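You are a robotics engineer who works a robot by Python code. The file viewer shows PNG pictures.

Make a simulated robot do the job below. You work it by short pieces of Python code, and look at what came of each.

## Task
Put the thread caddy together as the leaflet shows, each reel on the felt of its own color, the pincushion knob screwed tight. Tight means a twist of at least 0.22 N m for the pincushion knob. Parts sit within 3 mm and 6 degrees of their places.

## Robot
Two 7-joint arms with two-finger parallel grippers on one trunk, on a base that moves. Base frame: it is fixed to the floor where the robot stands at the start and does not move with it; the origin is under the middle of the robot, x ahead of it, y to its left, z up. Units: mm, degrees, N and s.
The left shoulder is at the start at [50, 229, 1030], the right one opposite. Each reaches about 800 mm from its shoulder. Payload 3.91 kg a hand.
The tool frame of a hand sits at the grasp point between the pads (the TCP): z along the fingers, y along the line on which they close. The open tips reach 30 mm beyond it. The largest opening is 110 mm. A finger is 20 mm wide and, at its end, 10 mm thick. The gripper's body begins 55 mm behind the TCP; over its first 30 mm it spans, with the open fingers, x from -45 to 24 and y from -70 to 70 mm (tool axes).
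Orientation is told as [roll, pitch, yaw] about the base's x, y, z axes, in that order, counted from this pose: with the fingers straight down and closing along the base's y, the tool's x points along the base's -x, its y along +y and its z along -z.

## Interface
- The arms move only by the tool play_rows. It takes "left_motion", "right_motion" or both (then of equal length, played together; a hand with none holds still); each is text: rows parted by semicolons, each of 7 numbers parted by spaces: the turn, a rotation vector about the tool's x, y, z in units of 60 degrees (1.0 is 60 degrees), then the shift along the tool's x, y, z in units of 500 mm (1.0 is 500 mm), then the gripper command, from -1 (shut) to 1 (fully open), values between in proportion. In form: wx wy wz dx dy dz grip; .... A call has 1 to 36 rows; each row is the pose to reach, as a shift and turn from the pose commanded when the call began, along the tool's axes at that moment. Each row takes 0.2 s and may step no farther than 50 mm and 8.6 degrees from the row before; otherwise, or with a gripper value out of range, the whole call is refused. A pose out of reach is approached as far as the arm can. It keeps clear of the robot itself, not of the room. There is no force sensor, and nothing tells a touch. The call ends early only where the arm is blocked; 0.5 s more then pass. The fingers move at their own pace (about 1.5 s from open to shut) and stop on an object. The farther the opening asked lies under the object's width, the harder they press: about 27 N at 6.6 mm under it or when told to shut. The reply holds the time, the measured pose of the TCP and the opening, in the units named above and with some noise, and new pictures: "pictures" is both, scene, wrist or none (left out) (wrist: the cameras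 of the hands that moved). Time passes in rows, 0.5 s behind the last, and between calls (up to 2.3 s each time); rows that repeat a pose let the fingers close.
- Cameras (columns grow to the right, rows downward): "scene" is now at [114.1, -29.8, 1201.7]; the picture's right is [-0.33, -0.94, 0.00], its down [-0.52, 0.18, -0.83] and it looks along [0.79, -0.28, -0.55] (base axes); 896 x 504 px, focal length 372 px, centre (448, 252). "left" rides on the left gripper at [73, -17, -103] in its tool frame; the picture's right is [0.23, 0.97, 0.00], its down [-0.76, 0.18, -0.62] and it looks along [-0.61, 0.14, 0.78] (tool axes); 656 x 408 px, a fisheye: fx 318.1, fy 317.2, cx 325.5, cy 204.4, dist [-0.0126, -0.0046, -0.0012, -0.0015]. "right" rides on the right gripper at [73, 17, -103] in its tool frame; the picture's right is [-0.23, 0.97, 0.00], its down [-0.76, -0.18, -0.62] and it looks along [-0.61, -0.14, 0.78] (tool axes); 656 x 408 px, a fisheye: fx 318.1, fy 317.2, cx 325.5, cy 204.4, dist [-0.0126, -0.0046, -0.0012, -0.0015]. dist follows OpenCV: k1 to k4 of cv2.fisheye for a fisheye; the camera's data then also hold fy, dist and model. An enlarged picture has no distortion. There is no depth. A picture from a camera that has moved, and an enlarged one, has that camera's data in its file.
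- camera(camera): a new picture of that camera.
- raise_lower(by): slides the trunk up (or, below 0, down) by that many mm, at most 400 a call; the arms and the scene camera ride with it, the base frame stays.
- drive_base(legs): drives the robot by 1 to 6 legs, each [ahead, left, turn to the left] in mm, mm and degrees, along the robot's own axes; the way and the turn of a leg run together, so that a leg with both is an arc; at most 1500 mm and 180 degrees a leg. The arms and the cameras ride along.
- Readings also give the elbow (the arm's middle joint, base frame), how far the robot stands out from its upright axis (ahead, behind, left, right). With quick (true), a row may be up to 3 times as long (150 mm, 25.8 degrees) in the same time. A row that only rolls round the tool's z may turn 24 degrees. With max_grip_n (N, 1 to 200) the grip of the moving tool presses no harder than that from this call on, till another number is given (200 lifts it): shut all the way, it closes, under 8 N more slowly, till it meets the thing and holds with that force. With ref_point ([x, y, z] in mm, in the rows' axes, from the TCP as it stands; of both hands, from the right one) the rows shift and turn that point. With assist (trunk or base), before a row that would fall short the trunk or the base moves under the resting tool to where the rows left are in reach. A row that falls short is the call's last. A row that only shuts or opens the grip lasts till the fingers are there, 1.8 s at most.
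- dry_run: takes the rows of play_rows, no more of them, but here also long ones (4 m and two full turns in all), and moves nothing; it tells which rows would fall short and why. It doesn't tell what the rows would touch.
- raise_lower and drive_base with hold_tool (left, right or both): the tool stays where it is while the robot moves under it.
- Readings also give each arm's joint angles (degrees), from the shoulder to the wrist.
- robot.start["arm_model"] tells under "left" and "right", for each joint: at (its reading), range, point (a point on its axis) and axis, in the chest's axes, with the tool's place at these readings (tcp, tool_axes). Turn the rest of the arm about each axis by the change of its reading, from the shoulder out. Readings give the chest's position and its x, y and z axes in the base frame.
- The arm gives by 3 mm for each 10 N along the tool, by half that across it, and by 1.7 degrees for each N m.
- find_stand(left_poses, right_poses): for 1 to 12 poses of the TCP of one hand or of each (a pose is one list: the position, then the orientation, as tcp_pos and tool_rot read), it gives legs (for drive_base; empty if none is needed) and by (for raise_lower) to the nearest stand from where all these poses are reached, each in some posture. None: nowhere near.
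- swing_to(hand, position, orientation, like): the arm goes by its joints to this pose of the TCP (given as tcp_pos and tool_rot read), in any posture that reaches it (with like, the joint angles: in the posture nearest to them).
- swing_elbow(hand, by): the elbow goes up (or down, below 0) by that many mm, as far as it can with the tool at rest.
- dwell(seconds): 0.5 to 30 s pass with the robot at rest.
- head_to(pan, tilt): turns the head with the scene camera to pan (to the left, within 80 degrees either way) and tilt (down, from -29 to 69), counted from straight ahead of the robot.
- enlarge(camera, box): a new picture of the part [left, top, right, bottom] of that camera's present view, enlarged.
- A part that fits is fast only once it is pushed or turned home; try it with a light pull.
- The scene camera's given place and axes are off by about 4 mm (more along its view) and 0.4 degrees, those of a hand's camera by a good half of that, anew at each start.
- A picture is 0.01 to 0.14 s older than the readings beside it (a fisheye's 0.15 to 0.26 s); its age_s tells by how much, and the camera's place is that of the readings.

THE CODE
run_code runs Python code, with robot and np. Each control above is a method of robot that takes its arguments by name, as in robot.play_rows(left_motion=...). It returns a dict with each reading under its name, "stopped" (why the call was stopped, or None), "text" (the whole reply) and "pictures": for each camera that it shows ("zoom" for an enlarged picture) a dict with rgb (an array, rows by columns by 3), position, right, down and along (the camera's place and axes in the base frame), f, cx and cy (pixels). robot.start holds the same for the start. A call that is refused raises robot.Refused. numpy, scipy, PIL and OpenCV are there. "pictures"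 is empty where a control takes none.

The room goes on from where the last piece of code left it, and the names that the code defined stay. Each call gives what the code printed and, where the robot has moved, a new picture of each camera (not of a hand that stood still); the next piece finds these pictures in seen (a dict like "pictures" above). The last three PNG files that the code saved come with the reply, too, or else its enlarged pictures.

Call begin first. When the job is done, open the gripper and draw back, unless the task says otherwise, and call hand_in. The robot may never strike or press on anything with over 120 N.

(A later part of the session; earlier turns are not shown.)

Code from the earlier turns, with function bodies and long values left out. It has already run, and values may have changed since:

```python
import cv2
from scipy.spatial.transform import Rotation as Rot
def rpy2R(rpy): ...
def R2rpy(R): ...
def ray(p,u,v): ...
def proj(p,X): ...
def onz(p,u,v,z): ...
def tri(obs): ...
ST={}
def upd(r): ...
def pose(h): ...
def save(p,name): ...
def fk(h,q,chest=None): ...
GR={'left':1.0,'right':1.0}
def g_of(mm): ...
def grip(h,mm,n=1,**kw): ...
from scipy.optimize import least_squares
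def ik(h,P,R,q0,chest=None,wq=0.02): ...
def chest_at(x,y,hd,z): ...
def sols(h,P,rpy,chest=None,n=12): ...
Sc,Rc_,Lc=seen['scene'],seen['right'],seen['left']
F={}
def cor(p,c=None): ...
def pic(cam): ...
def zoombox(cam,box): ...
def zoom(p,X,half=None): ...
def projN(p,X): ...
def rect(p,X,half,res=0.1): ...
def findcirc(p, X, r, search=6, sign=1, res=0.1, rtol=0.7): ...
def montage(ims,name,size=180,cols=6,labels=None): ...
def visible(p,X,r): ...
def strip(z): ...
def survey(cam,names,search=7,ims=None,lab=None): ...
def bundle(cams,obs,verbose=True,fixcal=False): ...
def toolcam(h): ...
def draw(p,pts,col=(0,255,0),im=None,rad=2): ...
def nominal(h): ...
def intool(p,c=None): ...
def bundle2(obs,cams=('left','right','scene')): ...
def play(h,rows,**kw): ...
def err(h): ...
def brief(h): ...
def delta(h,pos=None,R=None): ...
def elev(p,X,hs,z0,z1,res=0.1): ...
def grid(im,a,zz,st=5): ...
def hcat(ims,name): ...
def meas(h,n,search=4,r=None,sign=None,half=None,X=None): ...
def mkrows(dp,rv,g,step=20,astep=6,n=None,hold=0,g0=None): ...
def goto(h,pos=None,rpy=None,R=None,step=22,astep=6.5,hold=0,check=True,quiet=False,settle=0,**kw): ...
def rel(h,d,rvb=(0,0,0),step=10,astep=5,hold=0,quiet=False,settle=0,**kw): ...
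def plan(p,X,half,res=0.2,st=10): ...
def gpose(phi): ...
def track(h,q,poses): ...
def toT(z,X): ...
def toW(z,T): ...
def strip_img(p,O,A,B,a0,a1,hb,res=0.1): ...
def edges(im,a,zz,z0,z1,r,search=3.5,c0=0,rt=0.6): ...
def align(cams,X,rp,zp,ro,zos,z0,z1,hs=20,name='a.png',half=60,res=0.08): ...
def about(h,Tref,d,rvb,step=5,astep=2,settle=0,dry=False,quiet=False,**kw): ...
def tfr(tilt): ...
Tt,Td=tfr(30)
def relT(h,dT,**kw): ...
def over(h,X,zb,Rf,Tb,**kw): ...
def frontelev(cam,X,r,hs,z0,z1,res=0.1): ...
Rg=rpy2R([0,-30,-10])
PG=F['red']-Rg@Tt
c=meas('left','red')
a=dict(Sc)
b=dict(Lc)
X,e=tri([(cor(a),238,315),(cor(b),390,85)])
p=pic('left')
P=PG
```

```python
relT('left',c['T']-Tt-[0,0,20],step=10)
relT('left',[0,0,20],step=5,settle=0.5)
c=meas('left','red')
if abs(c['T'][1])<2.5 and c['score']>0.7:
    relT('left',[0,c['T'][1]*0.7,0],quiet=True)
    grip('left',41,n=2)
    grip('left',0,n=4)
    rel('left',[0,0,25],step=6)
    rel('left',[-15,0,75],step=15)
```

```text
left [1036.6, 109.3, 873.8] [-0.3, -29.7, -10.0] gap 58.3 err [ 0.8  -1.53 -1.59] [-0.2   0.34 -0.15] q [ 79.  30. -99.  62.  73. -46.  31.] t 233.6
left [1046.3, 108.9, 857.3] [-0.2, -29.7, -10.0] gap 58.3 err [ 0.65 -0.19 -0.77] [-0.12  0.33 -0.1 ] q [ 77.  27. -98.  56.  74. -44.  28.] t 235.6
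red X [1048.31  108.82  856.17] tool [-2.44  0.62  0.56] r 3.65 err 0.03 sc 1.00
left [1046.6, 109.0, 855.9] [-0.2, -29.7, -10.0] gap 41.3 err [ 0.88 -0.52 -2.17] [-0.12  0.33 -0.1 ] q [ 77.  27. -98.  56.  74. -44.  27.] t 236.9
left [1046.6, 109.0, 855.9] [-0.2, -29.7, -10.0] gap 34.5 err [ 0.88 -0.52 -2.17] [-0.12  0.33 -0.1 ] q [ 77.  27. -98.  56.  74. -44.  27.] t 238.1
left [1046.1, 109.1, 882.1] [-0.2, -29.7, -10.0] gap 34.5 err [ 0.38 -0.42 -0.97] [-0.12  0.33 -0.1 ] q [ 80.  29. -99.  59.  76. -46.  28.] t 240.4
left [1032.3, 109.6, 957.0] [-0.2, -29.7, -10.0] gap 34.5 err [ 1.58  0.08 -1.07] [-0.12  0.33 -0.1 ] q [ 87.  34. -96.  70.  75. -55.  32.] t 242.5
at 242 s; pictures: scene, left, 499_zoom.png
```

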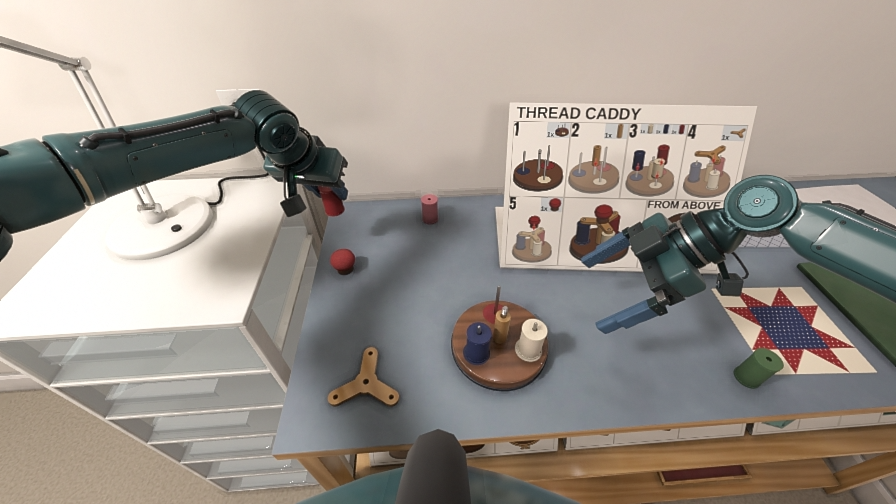

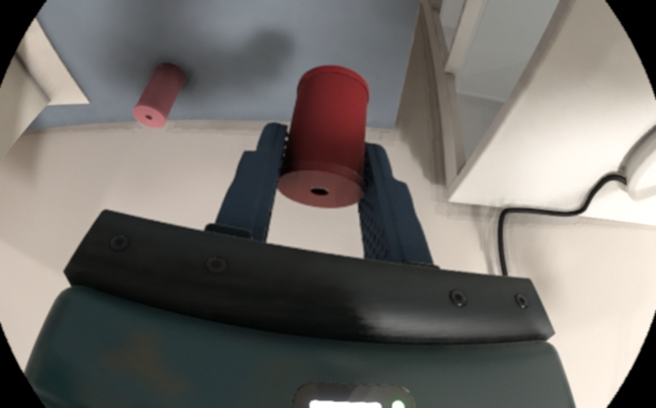

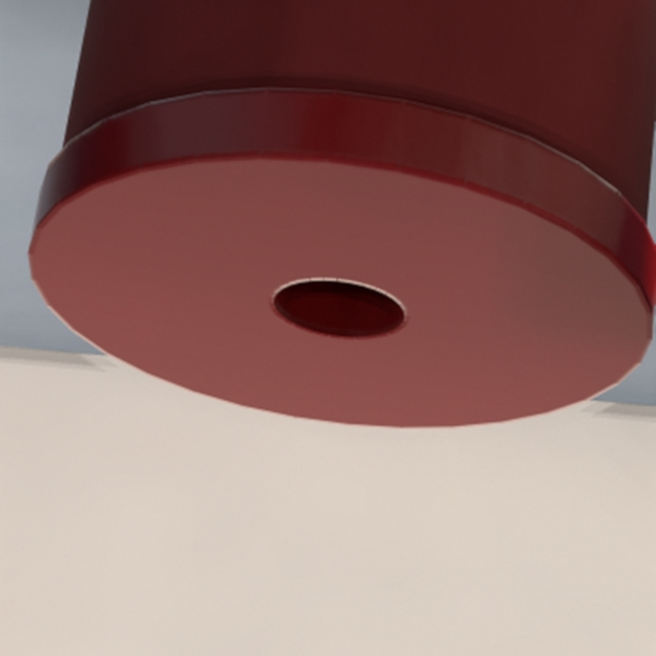

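```python
Rf=rpy2R([0,-30,-22]);Tb=Tt+59*Td+np.array([-0.9,0,0.5])
goto('left',[890,-30,1005],[0,-30,-18])
over('left',F['feltR'],940,Rf,Tb)
over('left',F['feltR'],905,Rf,Tb,step=7,settle=0.6)
off=align(['left','right'],F['feltR'],2.8,(866,876),17.2,[(912,918),(924,930)],855,935,hs=24,res=0.11)
```

```text
left [888.7, -29.2, 1003.5] [0.1, -30.0, -18.2] gap 34.5 err [-1.3  0.8 -1.5] [ 0.08 -0.03 -0.15] q [ 91.  33. -94. 106.  64. -70.  60.] t 245.6
left [847.8, -181.9, 1000.5] [0.2, -29.9, -22.2] gap 34.5 err [-0.76 -0.32  0.86] [ 0.2   0.03 -0.1 ] q [ 89.   8. -92.  96.  61. -76.  70.] t 248.0
left [847.7, -180.8, 965.4] [0.1, -29.9, -22.2] gap 34.5 err [-0.86  0.78  0.76] [ 0.12  0.06 -0.15] q [ 86.   8. -95.  96.  57. -74.  71.] t 250.5
left s [-0.24 -0.97] pin 1.52 r 2.77 part [[1.0, 17.41], [1.0, 17.41]]
right s [ 0.98 -0.21] pin 0.42 r 2.72 part [[-0.92, 16.97], [-0.98, 16.97]]
part minus pin [-1.19  0.83]
lean of top toward x,y (deg) [-0.25  0.06]
at 251 s; pictures: scene, left, a.png
```

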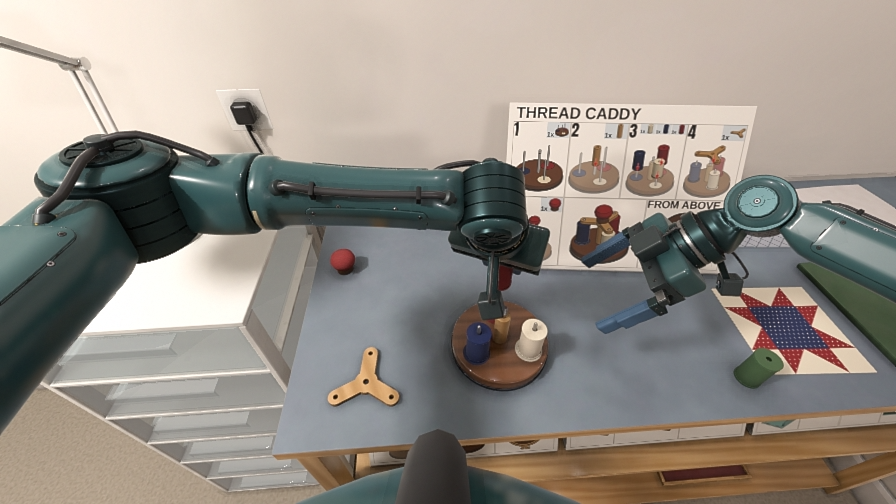

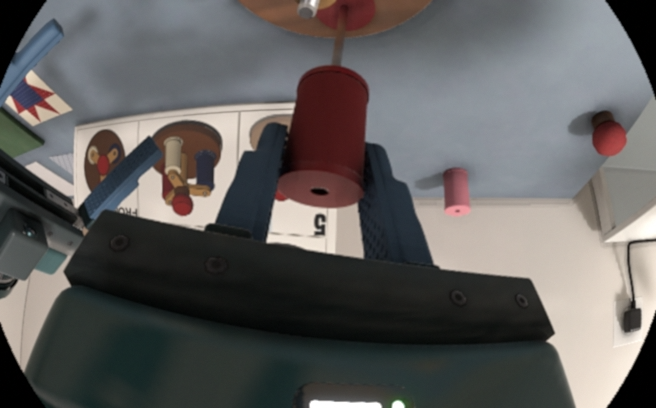

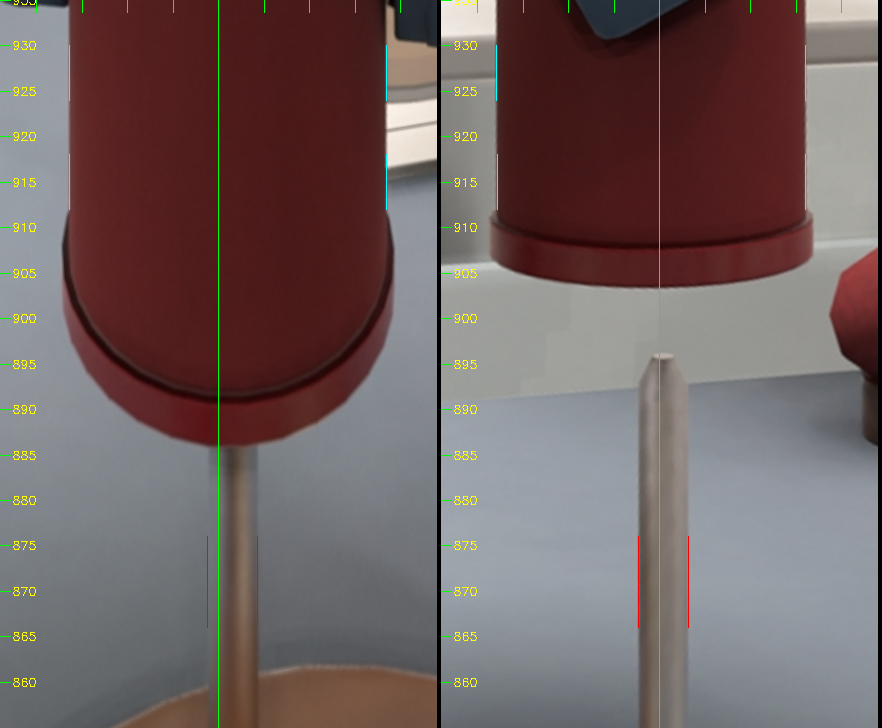

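```python
rel('left',[1.2,-0.8,-7],step=3)
rel('left',[0,0,-9],step=2)
rel('left',[0,0,-16],step=4,settle=0.5)
off=align(['left','right'],F['feltR'],2.8,(846,854),17.2,[(884,890),(893,899)],825,905,hs=24,res=0.11)
```

```text
left [848.8, -181.3, 956.3] [0.1, -29.9, -22.2] gap 34.5 err [-0.96  1.08 -1.34] [ 0.12  0.06 -0.15] q [ 84.   8. -95.  95.  56. -73.  71.] t 251.5
left [849.6, -181.6, 948.0] [0.2, -29.9, -22.2] gap 34.5 err [-0.16  0.78 -0.64] [ 0.2   0.03 -0.1 ] q [ 84.   8. -96.  95.  55. -72.  71.] t 253.0
left [849.1, -181.9, 932.0] [0.1, -29.9, -22.2] gap 34.5 err [-0.66  0.48 -0.64] [ 0.12  0.06 -0.15] q [  86.    7. -102.   94.   56.  -67.   74.] t 255.1
left s [-0.24 -0.97] pin 0.75 r 2.72 part [[1.22, 16.92], [1.22, 16.92]]
right s [ 0.98 -0.21] pin 0.14 r 2.50 part [[1.17, 17.02], [1.11, 17.02]]
part minus pin [ 0.9  -0.71]
lean of top toward x,y (deg) [-0.34  0.09]
at 255 s; pictures: scene, left, a.png
```

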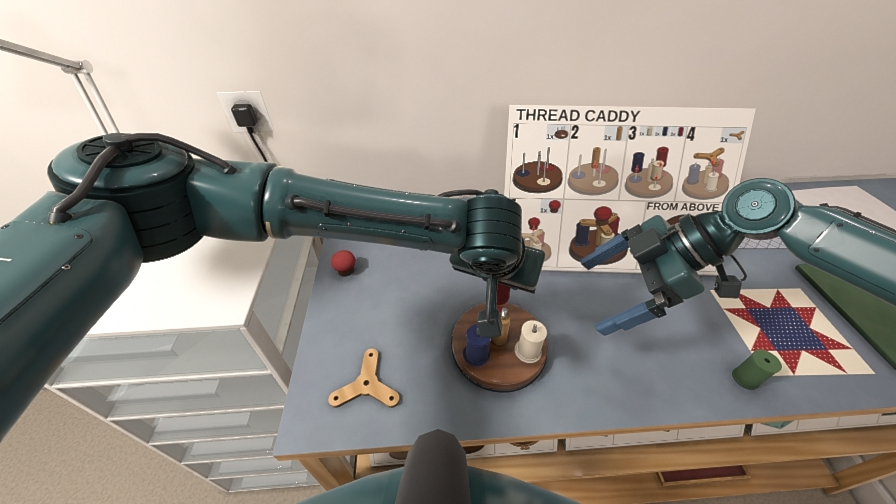

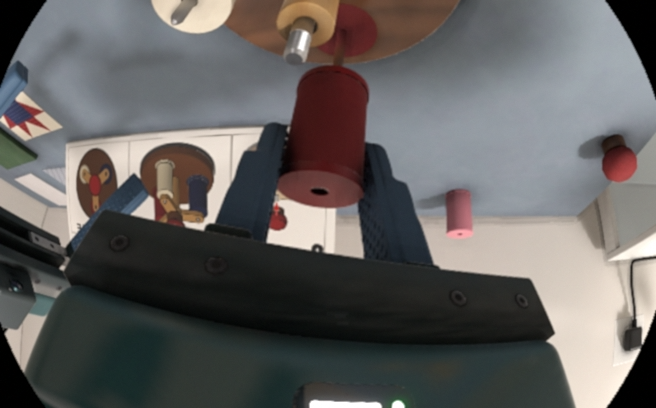

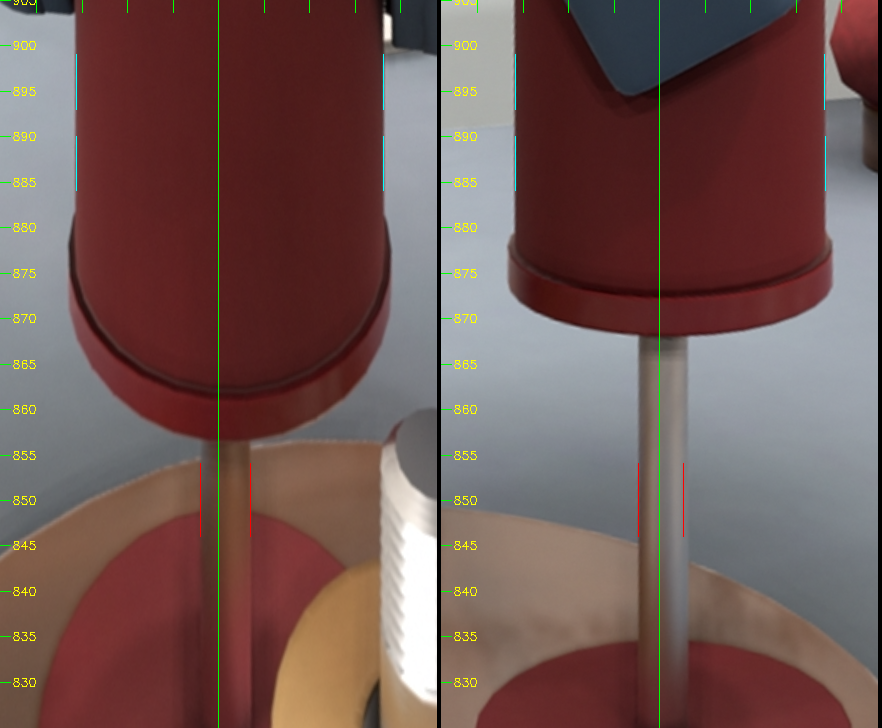

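```python
rel('left',[-0.6,0.6,-2],quiet=True)
rel('left',[0,0,-42],step=5,settle=0.5)
hcat([frontelev('right',F['feltR'],18,24,810,860),frontelev('right',F['feltR'],21,24,810,860)],'a.png')
```

```text
left [849.4, -181.7, 888.0] [0.1, -29.9, -22.2] gap 34.5 err [ 0.24  0.08 -0.64] [ 0.12  0.06 -0.15] q [  81.    6. -105.   91.   51.  -64.   76.] t 259.0
at 259 s; pictures: scene, left, a.png
```

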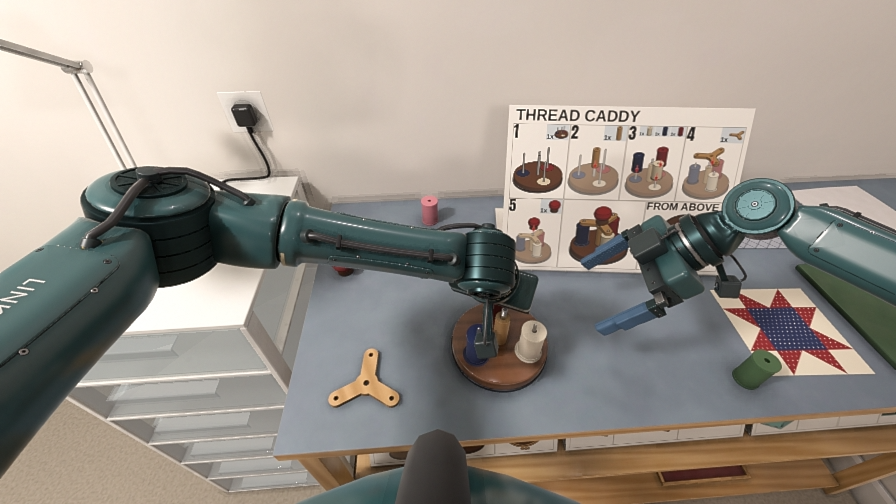

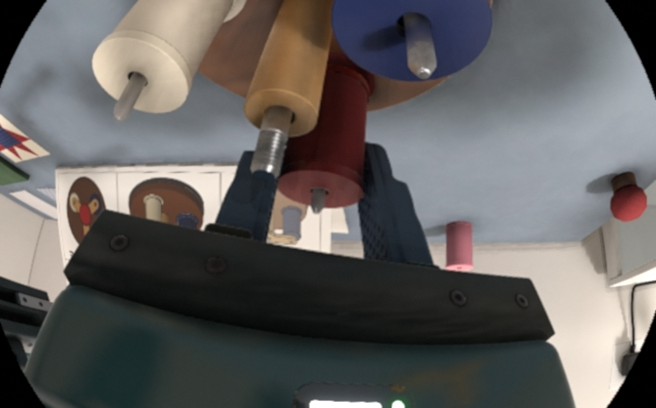

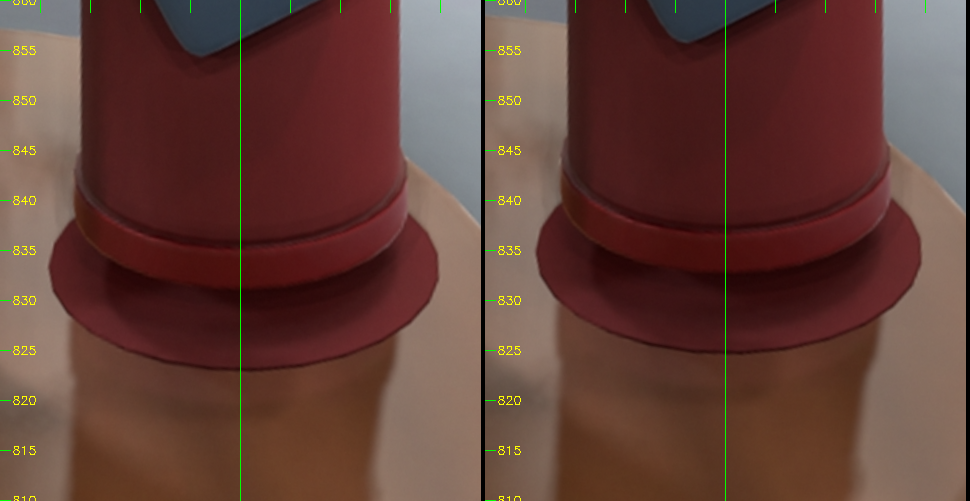

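```python
rel('left',[0,0,-6.1],step=2)
grip('left',44,n=3)
rel('left',[0,0,90],step=10)
goto('left',[800,-30,985],[0,-10,-8])
azs=np.degrees(np.arctan2(*(F['sp1']-F['sp0'])[[1,0]]));print(azs)
PS=F['sp0']+[30,0,0]
goto('left',[PS[0],PS[1],880],[0,0,azs],settle=0.6)
cs={n:meas('left',n) for n in('sp0','sp1','sp2','sp3')}
p=pic('left');z=zoom(p,F['sp0']+[10,0,0],110);hcat([plan(z,F['sp0']+[10,0,0],55,0.15)],'a.png')
```

```text
left [848.9, -181.0, 881.8] [0.1, -29.9, -22.2] gap 34.5 err [-0.26  0.78 -0.74] [ 0.12  0.06 -0.15] q [  81.    6. -105.   90.   50.  -64.   76.] t 260.1
left [849.0, -182.7, 881.3] [0.1, -29.9, -22.2] gap 44.2 err [-0.16 -0.92 -1.24] [ 0.12  0.06 -0.15] q [  81.    6. -105.   90.   50.  -64.   76.] t 261.1
left [849.5, -181.1, 970.8] [0.1, -29.9, -22.2] gap 44.2 err [ 0.34  0.68 -1.74] [ 0.12  0.06 -0.15] q [ 89.   8. -98.  95.  59. -71.  72.] t 263.9
left [802.2, -29.2, 982.8] [0.0, -10.0, -8.1] gap 44.2 err [ 2.2  0.8 -2.2] [-0.  -0.  -0.1] q [ 89.  30. -93. 111.  79. -84.  73.] t 266.5
-0.17910354156305905
left [772.1, 18.3, 878.7] [0.2, 0.0, -0.4] gap 44.2 err [-0.48 -0.42 -1.3 ] [ 0.2  -0.   -0.22] q [  83.   36. -103.  109.   78.  -76.   75.] t 269.2
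sp0 X [741.82  18.41 807.63] tool [29.74 -0.54 70.32] r 4.71 err 0.00 sc 1.00
sp1 X [788.6   18.22 807.68] tool [-17.04  -0.35  70.18] r 3.82 err 0.00 sc 1.00
sp2 X [718.56  59.06 807.48] tool [53.33 39.92 70.64] r 3.81 err 0.00 sc 1.00
sp3 X [718.22 -22.08 807.73] tool [ 53.02 -41.22  70.16] r 3.82 err 0.01 sc 1.00
at 269 s; pictures: scene, left, a.png
```

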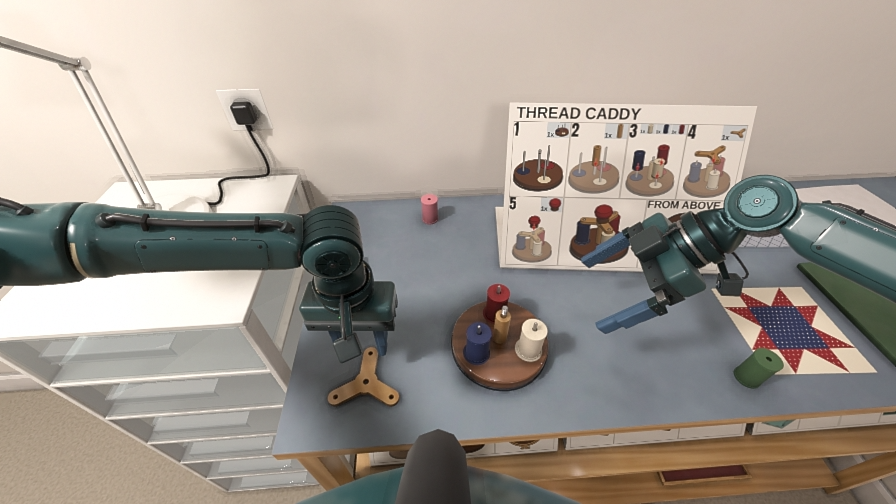

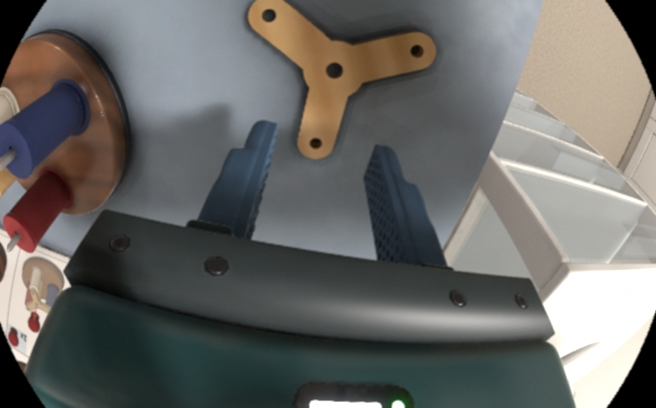

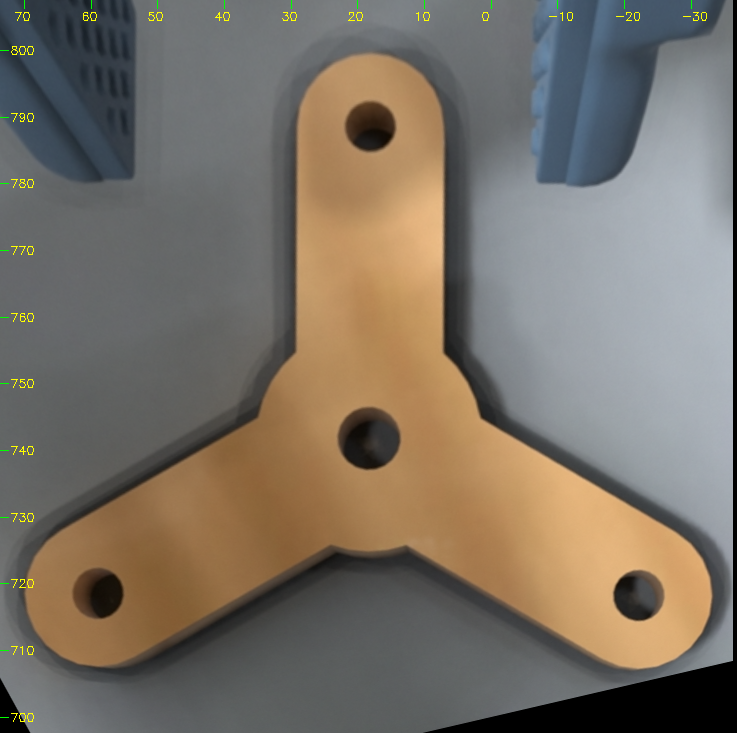

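```python
SPM=np.array([[0,0],[47,0],[-23.5,40.7],[-23.5,-40.7]])*(46.93/47)
def spiderT(h='left',guess=None):
    # holes of the spider in the tool frame; depth from its known size
    p=pic(h);obs=[];ims=[]
    for k,(T,r) in enumerate(zip(guess,(4.65,3.75,3.75,3.75))):
        X=toW(p,T);z=zoom(p,X,45);c=findcirc(z,X,r,search=3,rtol=0.35);ims.append(c['vis'])
        if c['score']>0.7: obs.append((k,intool(z),c['uv']))
    M=np.c_[-SPM[:,0],SPM[:,1],np.zeros(4)]
    def pts(x): return x[:3]+M@Rot.from_rotvec(x[3:],degrees=True).as_matrix().T
    def res(x):
        P=pts(x);return np.r_[np.concatenate([(projN(q,P[k])-uv)/q['f']*130/0.04 for k,q,uv in obs]),x[3:5]/1.0]
    s=least_squares(res,np.r_[guess[0],0,0,0]);print('spider in tool',s.x,'n',len(obs),'res',np.abs(s.fun[:-2]).max()*0.04)
    return pts(s.x),s.x,ims
G=np.array([cs[n]['T'] for n in('sp0','sp1','sp2','sp3')])
GR['left']=g_of(36)
d=np.array([1.5,-0.45,41.]);relT('left',d,step=8,settle=0.5)
G,x,ims=spiderT(guess=G-d)
```

```text
left [769.6, 18.9, 838.1] [0.2, 0.0, -0.4] gap 36.6 err [-1.48  0.63 -0.9 ] [ 0.2  -0.   -0.22] q [  78.   35. -105.  106.   74.  -73.   75.] t 271.6
spider in tool [27.35  0.47 29.8   0.24 -0.01 -0.23] n 4 res 0.004260699804253518
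at 272 s; pictures: scene, left, 558_zoom.png, 559_zoom.png, 560_zoom.png
```

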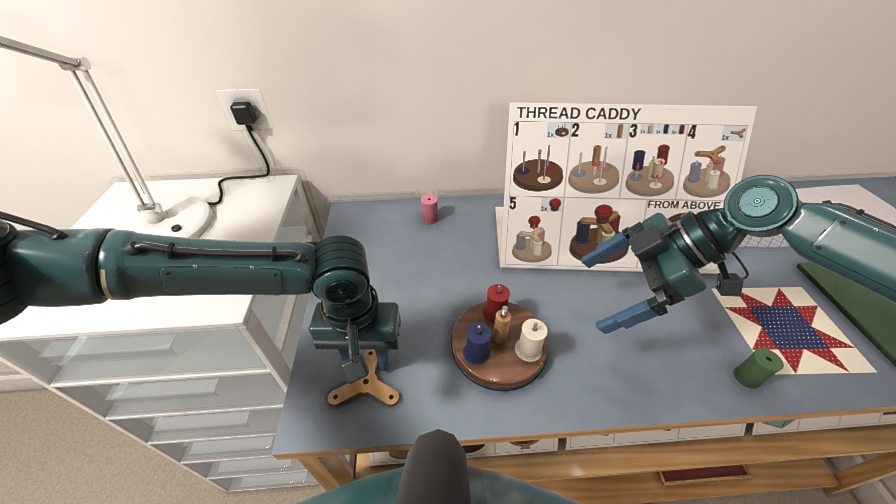

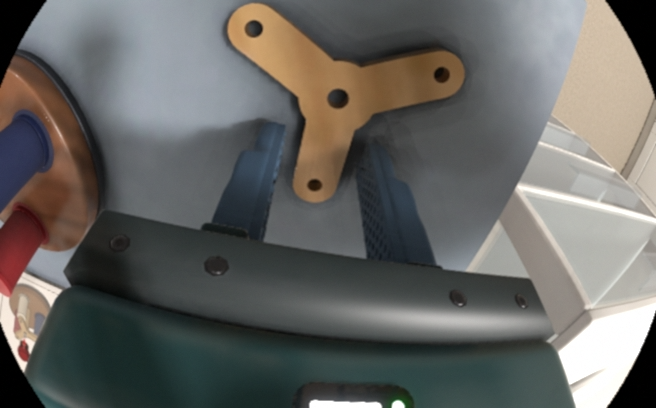

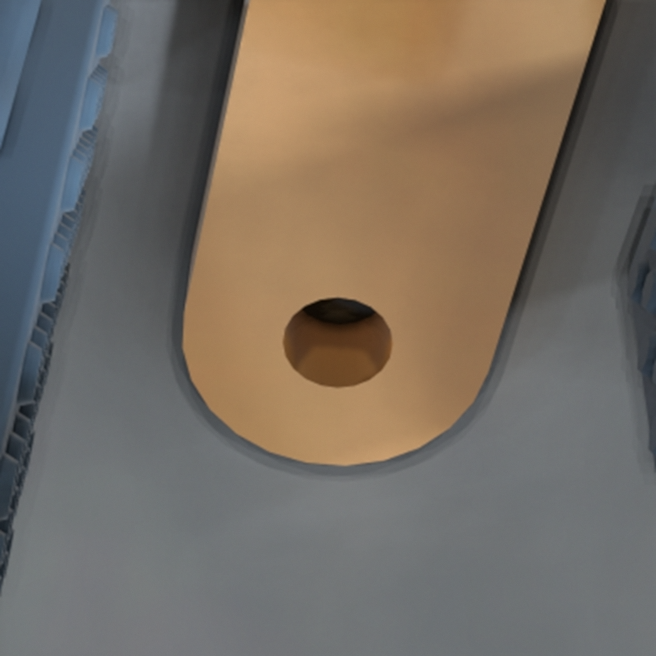

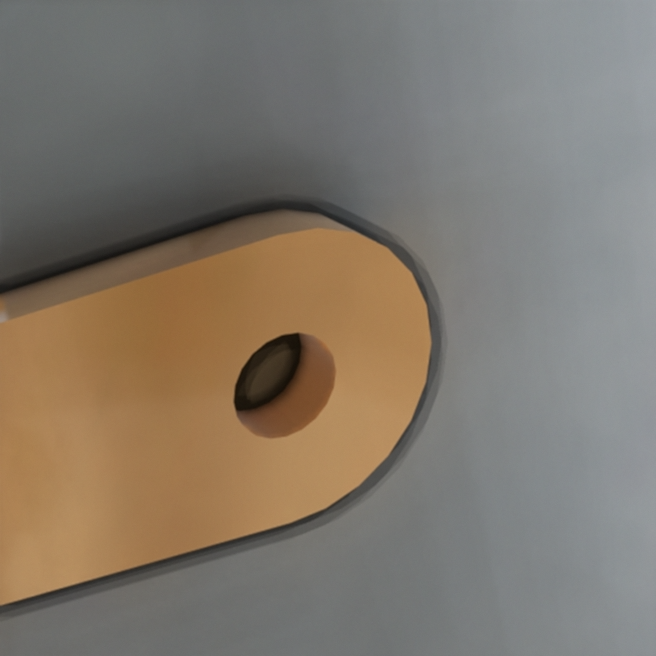

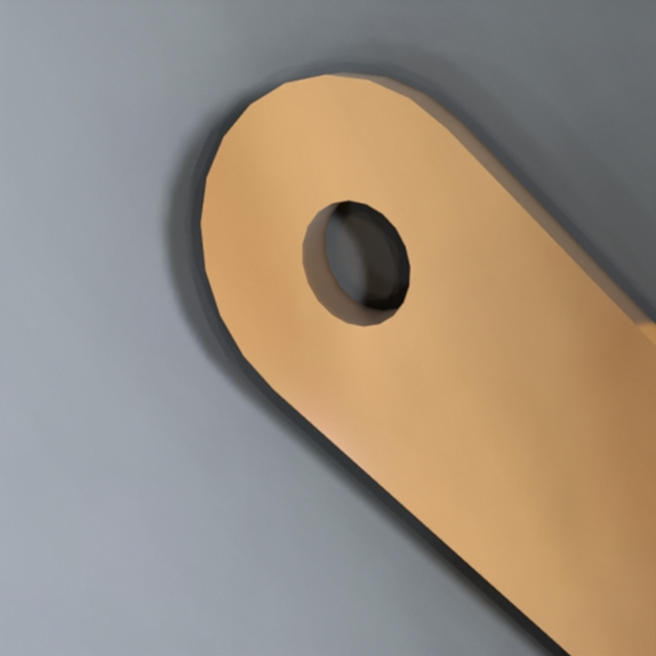

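```python
d=np.array([-0.3,0.5,6.6]);relT('left',d,step=2,settle=0.5)
G,x,ims=spiderT(guess=G-d)
grip('left',27,n=2)
grip('left',0,n=4)
rel('left',[0,0,20],step=5,settle=0.5)
G,x,ims=spiderT(guess=G);montage(ims,'a.png',200,4)
```

```text
left [769.6, 18.1, 832.6] [0.2, 0.0, -0.4] gap 36.6 err [-1.78 -0.67  0.2 ] [ 0.2  -0.   -0.22] q [  78.   34. -105.  106.   73.  -72.   75.] t 273.4
spider in tool [28.11  0.32 24.23  0.27 -0.04 -0.23] n 4 res 0.005017535505191651
left [769.7, 18.0, 832.3] [0.2, 0.0, -0.4] gap 27.4 err [-1.68 -0.77 -0.1 ] [ 0.2  -0.   -0.22] q [  78.   34. -105.  106.   73.  -72.   75.] t 274.2
left [769.7, 18.1, 832.3] [0.2, 0.0, -0.4] gap 20.8 err [-1.68 -0.67 -0.1 ] [ 0.2  -0.   -0.22] q [  78.   34. -105.  106.   73.  -72.   75.] t 275.4
left [770.8, 17.8, 851.4] [0.2, 0.0, -0.4] gap 20.8 err [-0.58 -0.97 -1.  ] [ 0.2  -0.   -0.22] q [  79.   35. -104.  107.   75.  -74.   75.] t 277.5
spider in tool [28.34 -0.14 24.    0.09 -0.07  0.02] n 4 res 0.02201634000107783
at 278 s; pictures: scene, left, a.png
```

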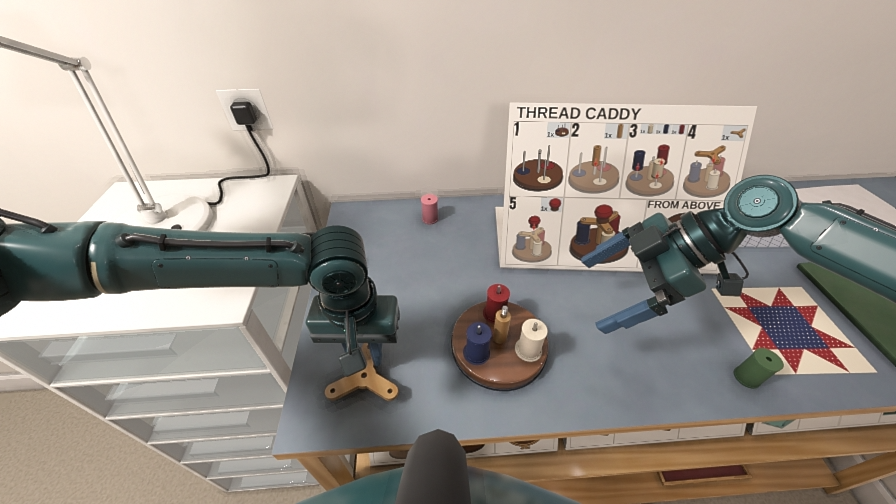

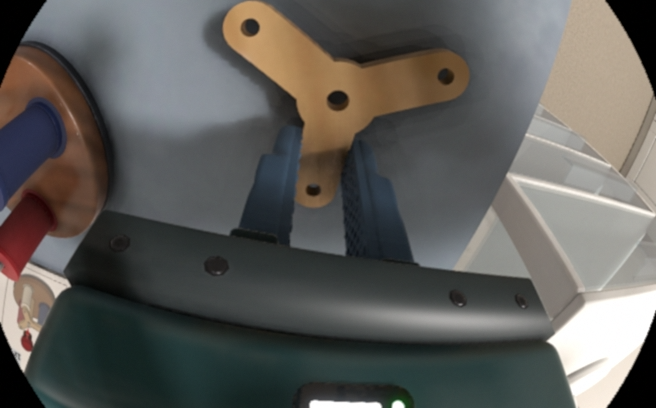

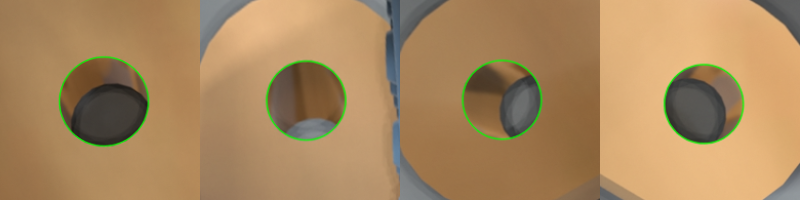

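```python
azc=np.degrees(np.arctan2(*(F['feltR']-F['C'])[[1,0]]));print(azc)
Rf=rpy2R([0,0,azc]);Th=G[0]+[0,0,8]
rel('left',[0,0,125],step=18)
over('left',F['C']+[22,1.5,0],940,Rf,Th)
over('left',F['C']+[22,1.5,0],916,Rf,Th,step=7,settle=0.6)
TIP={'post':np.array([*F['C'][:2],904.0]),'B':np.array([*F['feltB'][:2],896.]),'C':np.array([*F['feltC'][:2],896.]),'R':np.array([*F['feltR'][:2],896.])}
p=pic('left');ims=[];ZT={}
for n in('post','B','C'):
    z=zoom(p,TIP[n],45);ZT[n]=z;im,k=rect(z,TIP[n],8,0.04);im=np.ascontiguousarray(im)
    cv2.line(im,(k,0),(k,2*k),(0,255,0),1);cv2.line(im,(0,k),(2*k,k),(0,255,0),1);ims.append(im)
hcat(ims,'a.png')
```

```text
4.055905789849562
left [771.6, 17.6, 975.6] [0.2, 0.0, -0.4] gap 20.8 err [ 0.22 -1.17 -1.8 ] [ 0.2  -0.   -0.22] q [ 92.  38. -95. 113.  90. -86.  75.] t 279.9
left [857.7, -183.1, 970.9] [0.0, 0.3, 3.7] gap 20.8 err [ 0.12  0.41 -1.1 ] [-0.02  0.3  -0.36] q [ 88.  -4. -92.  64.  90. -87.  72.] t 283.1
left [857.7, -184.5, 947.2] [0.0, 0.3, 3.7] gap 20.8 err [ 0.12 -0.99 -0.8 ] [-0.02  0.3  -0.36] q [ 87.  -4. -96.  64.  90. -84.  72.] t 285.2
at 285 s; pictures: scene, left, a.png
```

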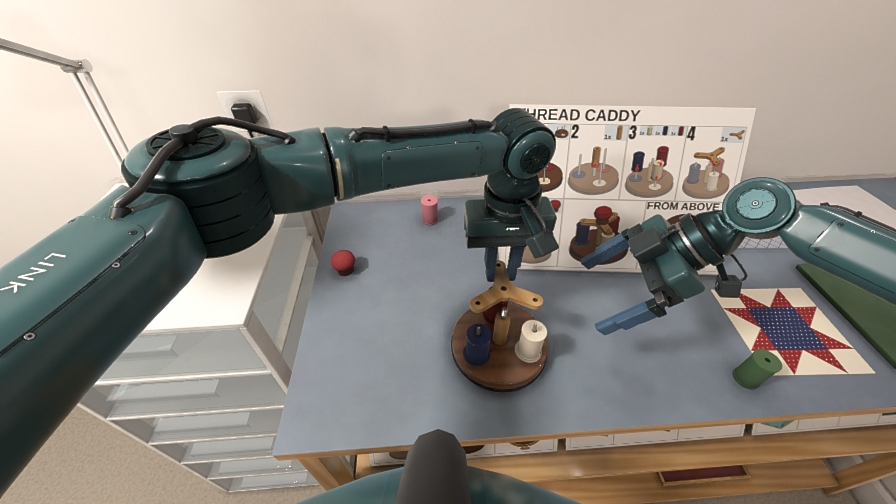

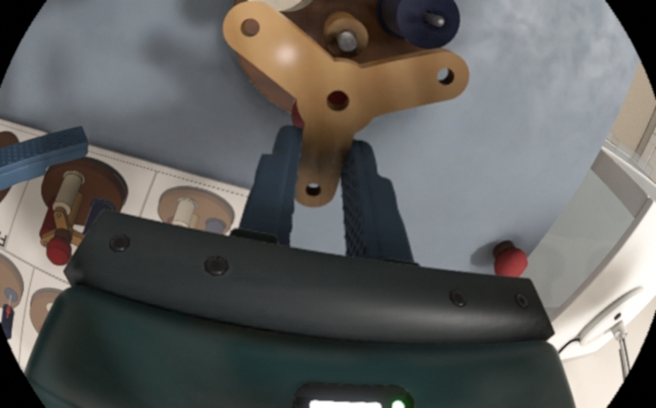

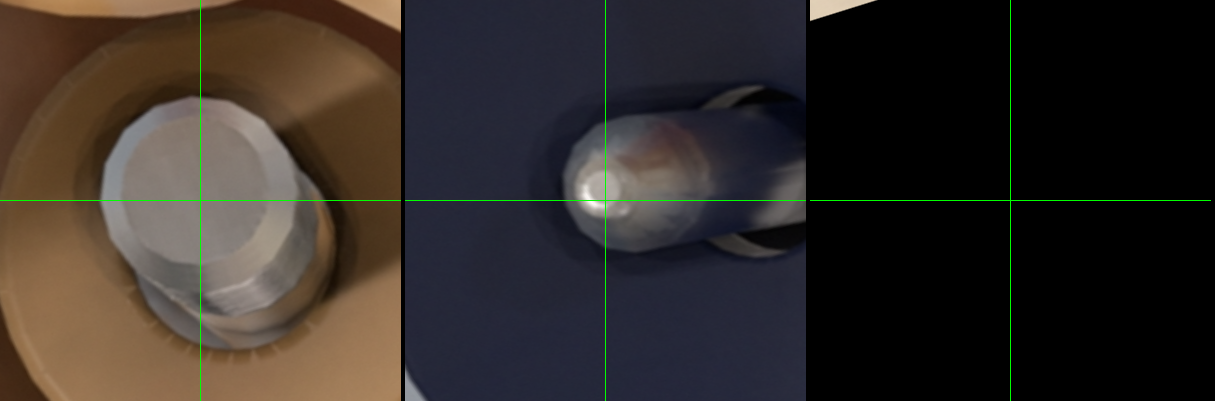

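```python
post=TIP['post']+[0.4,0.28,0];tb=TIP['B']+[0.4,0.12,0]
W=np.array([toW(p,g) for g in G]);print(W)
a1=np.degrees(np.arctan2(*(tb-post)[[1,0]]));a2=np.degrees(np.arctan2(*(W[2]-W[0])[[1,0]]));print(a1,a2)
d=post-W[0];d[2]=0;print(d)
nrm=np.cross(W[2]-W[1],W[3]-W[1]);nrm/=np.linalg.norm(nrm);print('normal',nrm*57.3)
about('left',Th,d+[0,0,-2],[0,0,a1-a2],step=6)
rel('left',[0,0,-5],step=2,settle=0.6)
def side(cam,X,hs,z0,z1,res=0.08):
    p=pic(cam);Xc=np.array([X[0],X[1],(z0+z1)/2]);dist=np.linalg.norm(Xc-p['position'])
    z=zoom(p,Xc,None if cam=='scene' else int(np.clip(p['f']*max(z1-z0,2*hs)*0.62/dist,45,140)))
    im,s,a,zz=elev(z,X,hs,z0,z1,res);print(cam,s);return grid(im,a,zz)
hcat([side('right',TIP[n],13,880,925) for n in('post','C','R')],'a.png')
hcat([side('scene',TIP[n],13,875,925) for n in('post','C','B')],'b.png')
```

```text
[[ 829.71 -185.18  922.71]
 [ 876.54 -182.06  922.57]
 [ 803.6  -146.19  922.73]
 [ 809.   -227.28  922.84]]
124.20623810651868 123.8094314250306
[-21.99  -1.7    0.  ]
normal [ 0.17  0.09 57.3 ]
left [835.7, -183.7, 944.9] [0.0, 0.1, 4.5] gap 20.8 err [ 0.13  1.31 -1.1 ] [-0.01  0.1   0.05] q [ 87.  -2. -96.  70.  89. -84.  77.] t 286.9
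left [835.2, -184.5, 941.0] [0.0, 0.2, 4.3] gap 20.8 err [-0.37  0.51 -0.  ] [-0.02  0.2  -0.15] q [ 86.  -2. -96.  70.  89. -84.  77.] t 288.9
right [ 1.   -0.04  0.  ]
right [1.   0.04 0.  ]
right [ 0.98 -0.21  0.  ]
scene [-0.25 -0.97  0.  ]
scene [-0.38 -0.92  0.  ]
scene [-0.15 -0.99  0.  ]
at 289 s; pictures: scene, left, a.png, b.png
```

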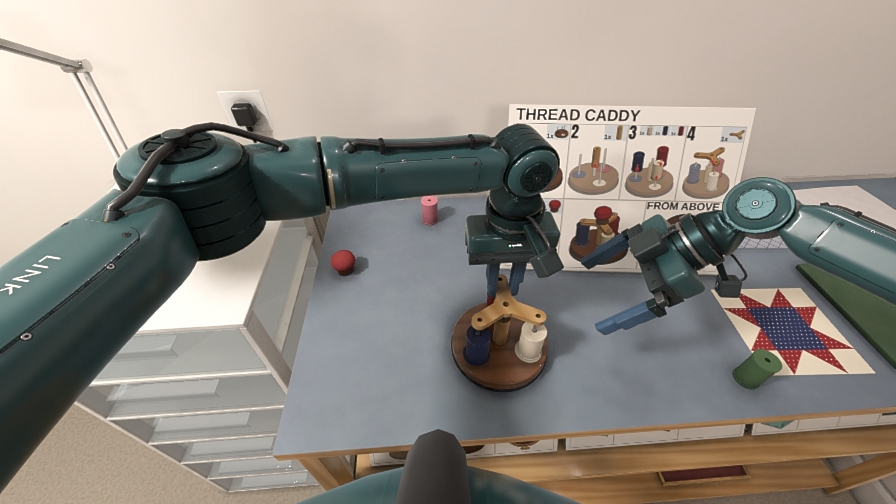

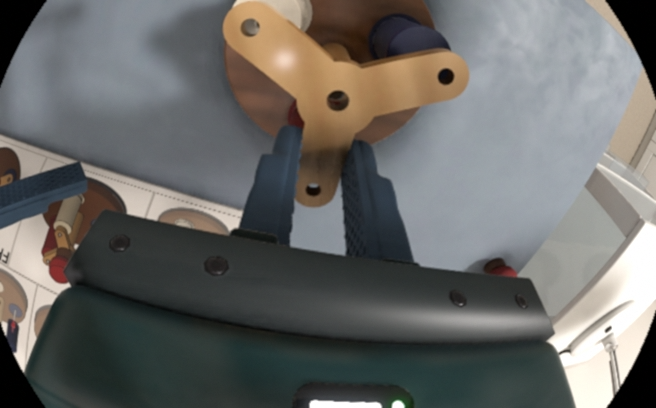

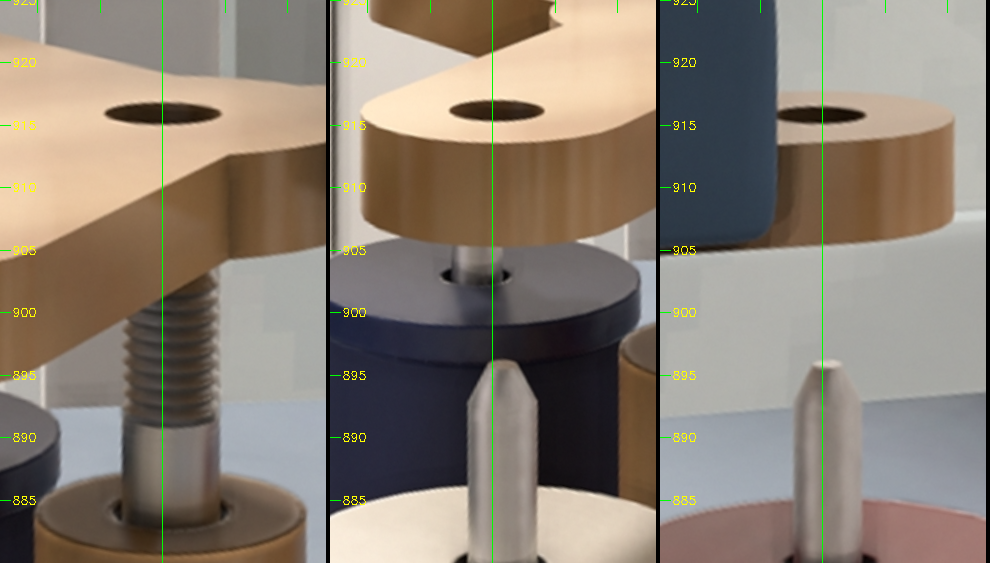

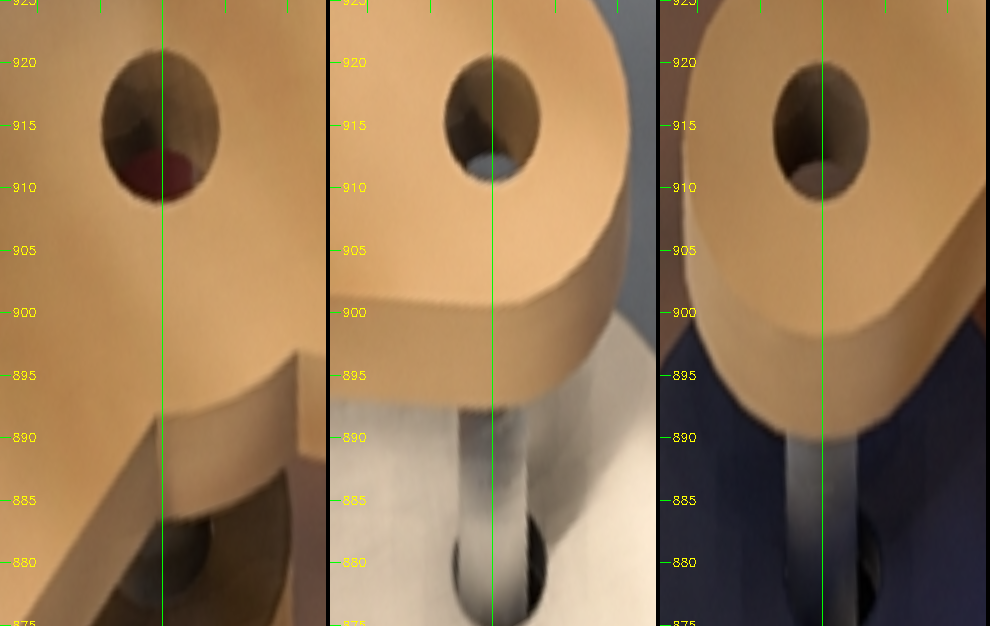

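```python
rel('left',[0.55,-0.15,-2],step=2,quiet=True)
rel('left',[0,0,-8],step=1.5,settle=0.6)
G2,x,ims=spiderT(guess=G)
hcat([side('right',TIP[n],13,875,915) for n in('post','C','R')],'a.png')
hcat([side('scene',TIP[n],13,870,915) for n in('post','C','B')],'b.png')
```

```text
left [835.9, -185.0, 930.6] [0.0, 0.3, 4.3] gap 20.8 err [-0.22  0.16 -0.4 ] [-0.02  0.3  -0.15] q [ 85.  -2. -96.  70.  88. -83.  77.] t 292.0
spider in tool [28.33 -0.12 24.03  0.18 -0.03  0.02] n 4 res 0.015787704891615816
right [ 1.   -0.04  0.  ]
right [1.   0.04 0.  ]
right [ 0.98 -0.21  0.  ]
scene [-0.25 -0.97  0.  ]
scene [-0.38 -0.92  0.  ]
scene [-0.15 -0.99  0.  ]
at 292 s; pictures: scene, left, a.png, b.png
```

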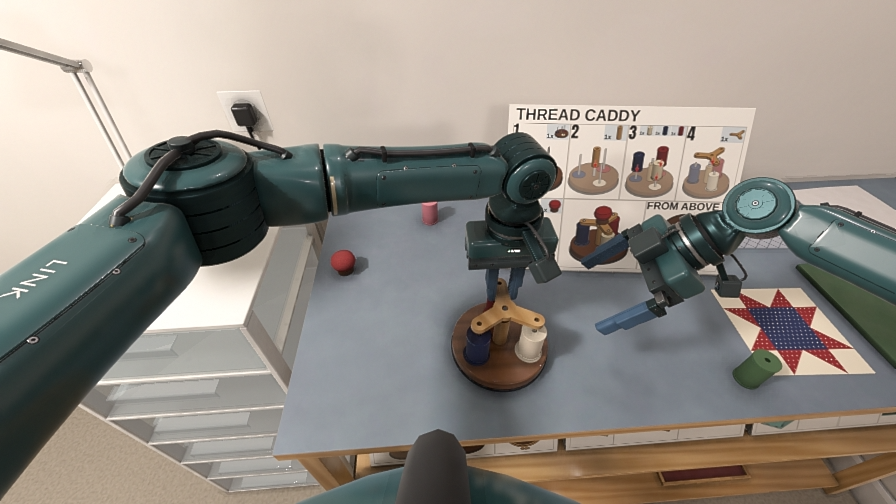

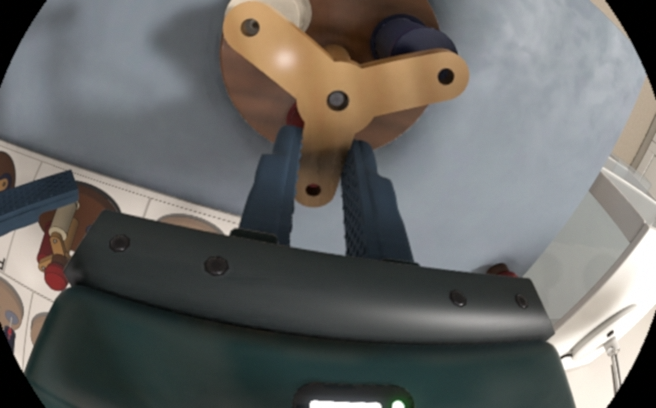

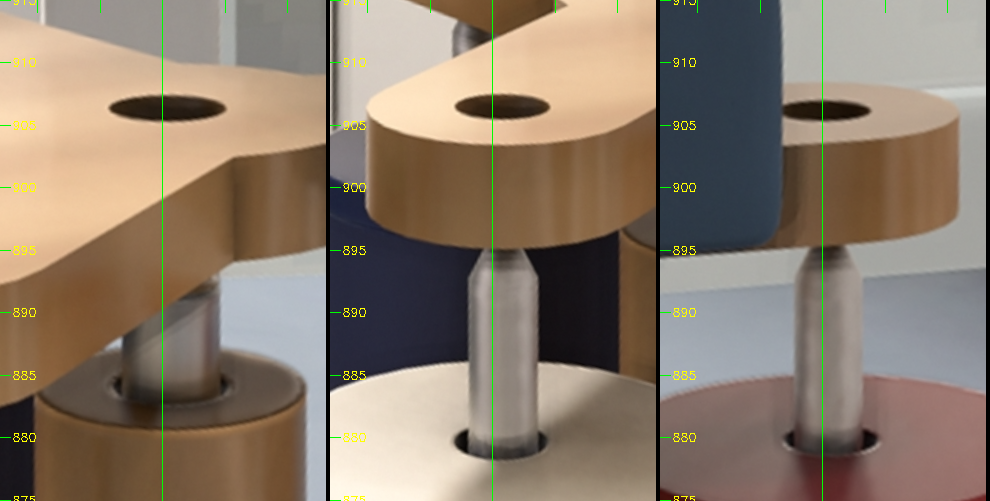

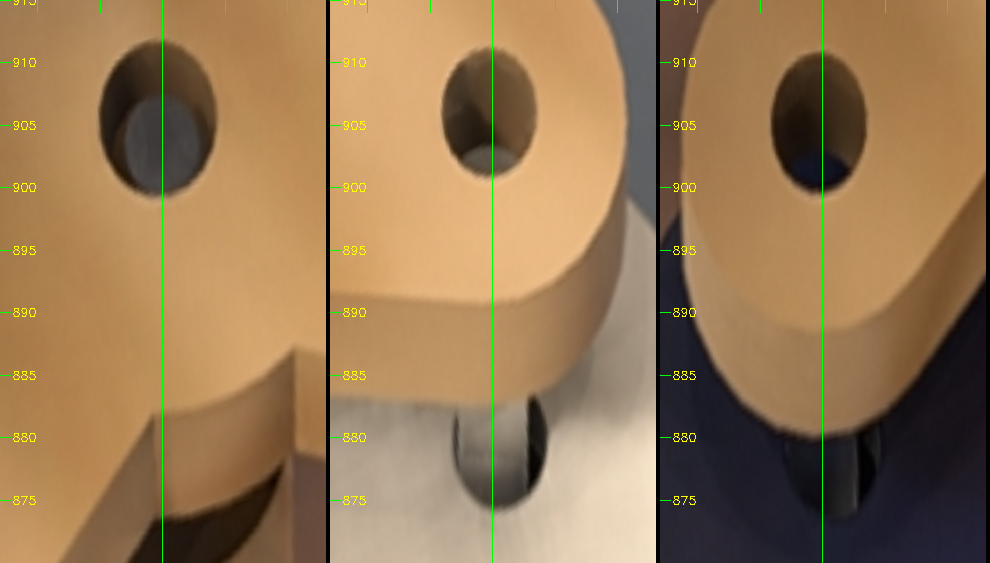

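```python
rel('left',[0.2,-0.25,-2],step=2,quiet=True)
rel('left',[0,0,-12],step=1.5,settle=0.6)
hcat([side('right',TIP[n],13,875,915) for n in('post','C','R')],'a.png')
grip('left',34,n=3)
rel('left',[0,0,60],step=8,settle=0.5)
hcat([side('right',TIP['post'],65,815,915,0.14)],'b.png')
```

```text
left [835.1, -184.3, 916.2] [0.0, 0.2, 4.3] gap 20.8 err [-1.22  1.11 -0.8 ] [-0.02  0.2  -0.15] q [ 84.  -3. -97.  68.  87. -82.  76.] t 296.1
right [ 1.   -0.04  0.  ]
right [1.   0.04 0.  ]
right [ 0.98 -0.21  0.  ]
left [835.1, -184.3, 916.2] [0.0, 0.2, 4.3] gap 33.9 err [-1.22  1.11 -0.8 ] [-0.02  0.2  -0.15] q [ 84.  -3. -97.  68.  87. -82.  76.] t 297.0
left [837.0, -184.6, 975.8] [0.0, 0.2, 4.3] gap 33.9 err [ 0.68  0.81 -1.2 ] [-0.02  0.2  -0.15] q [ 90.  -2. -94.  71.  92. -87.  77.] t 300.0
right [ 1.   -0.04  0.  ]
at 300 s; pictures: scene, left, a.png, b.png
```

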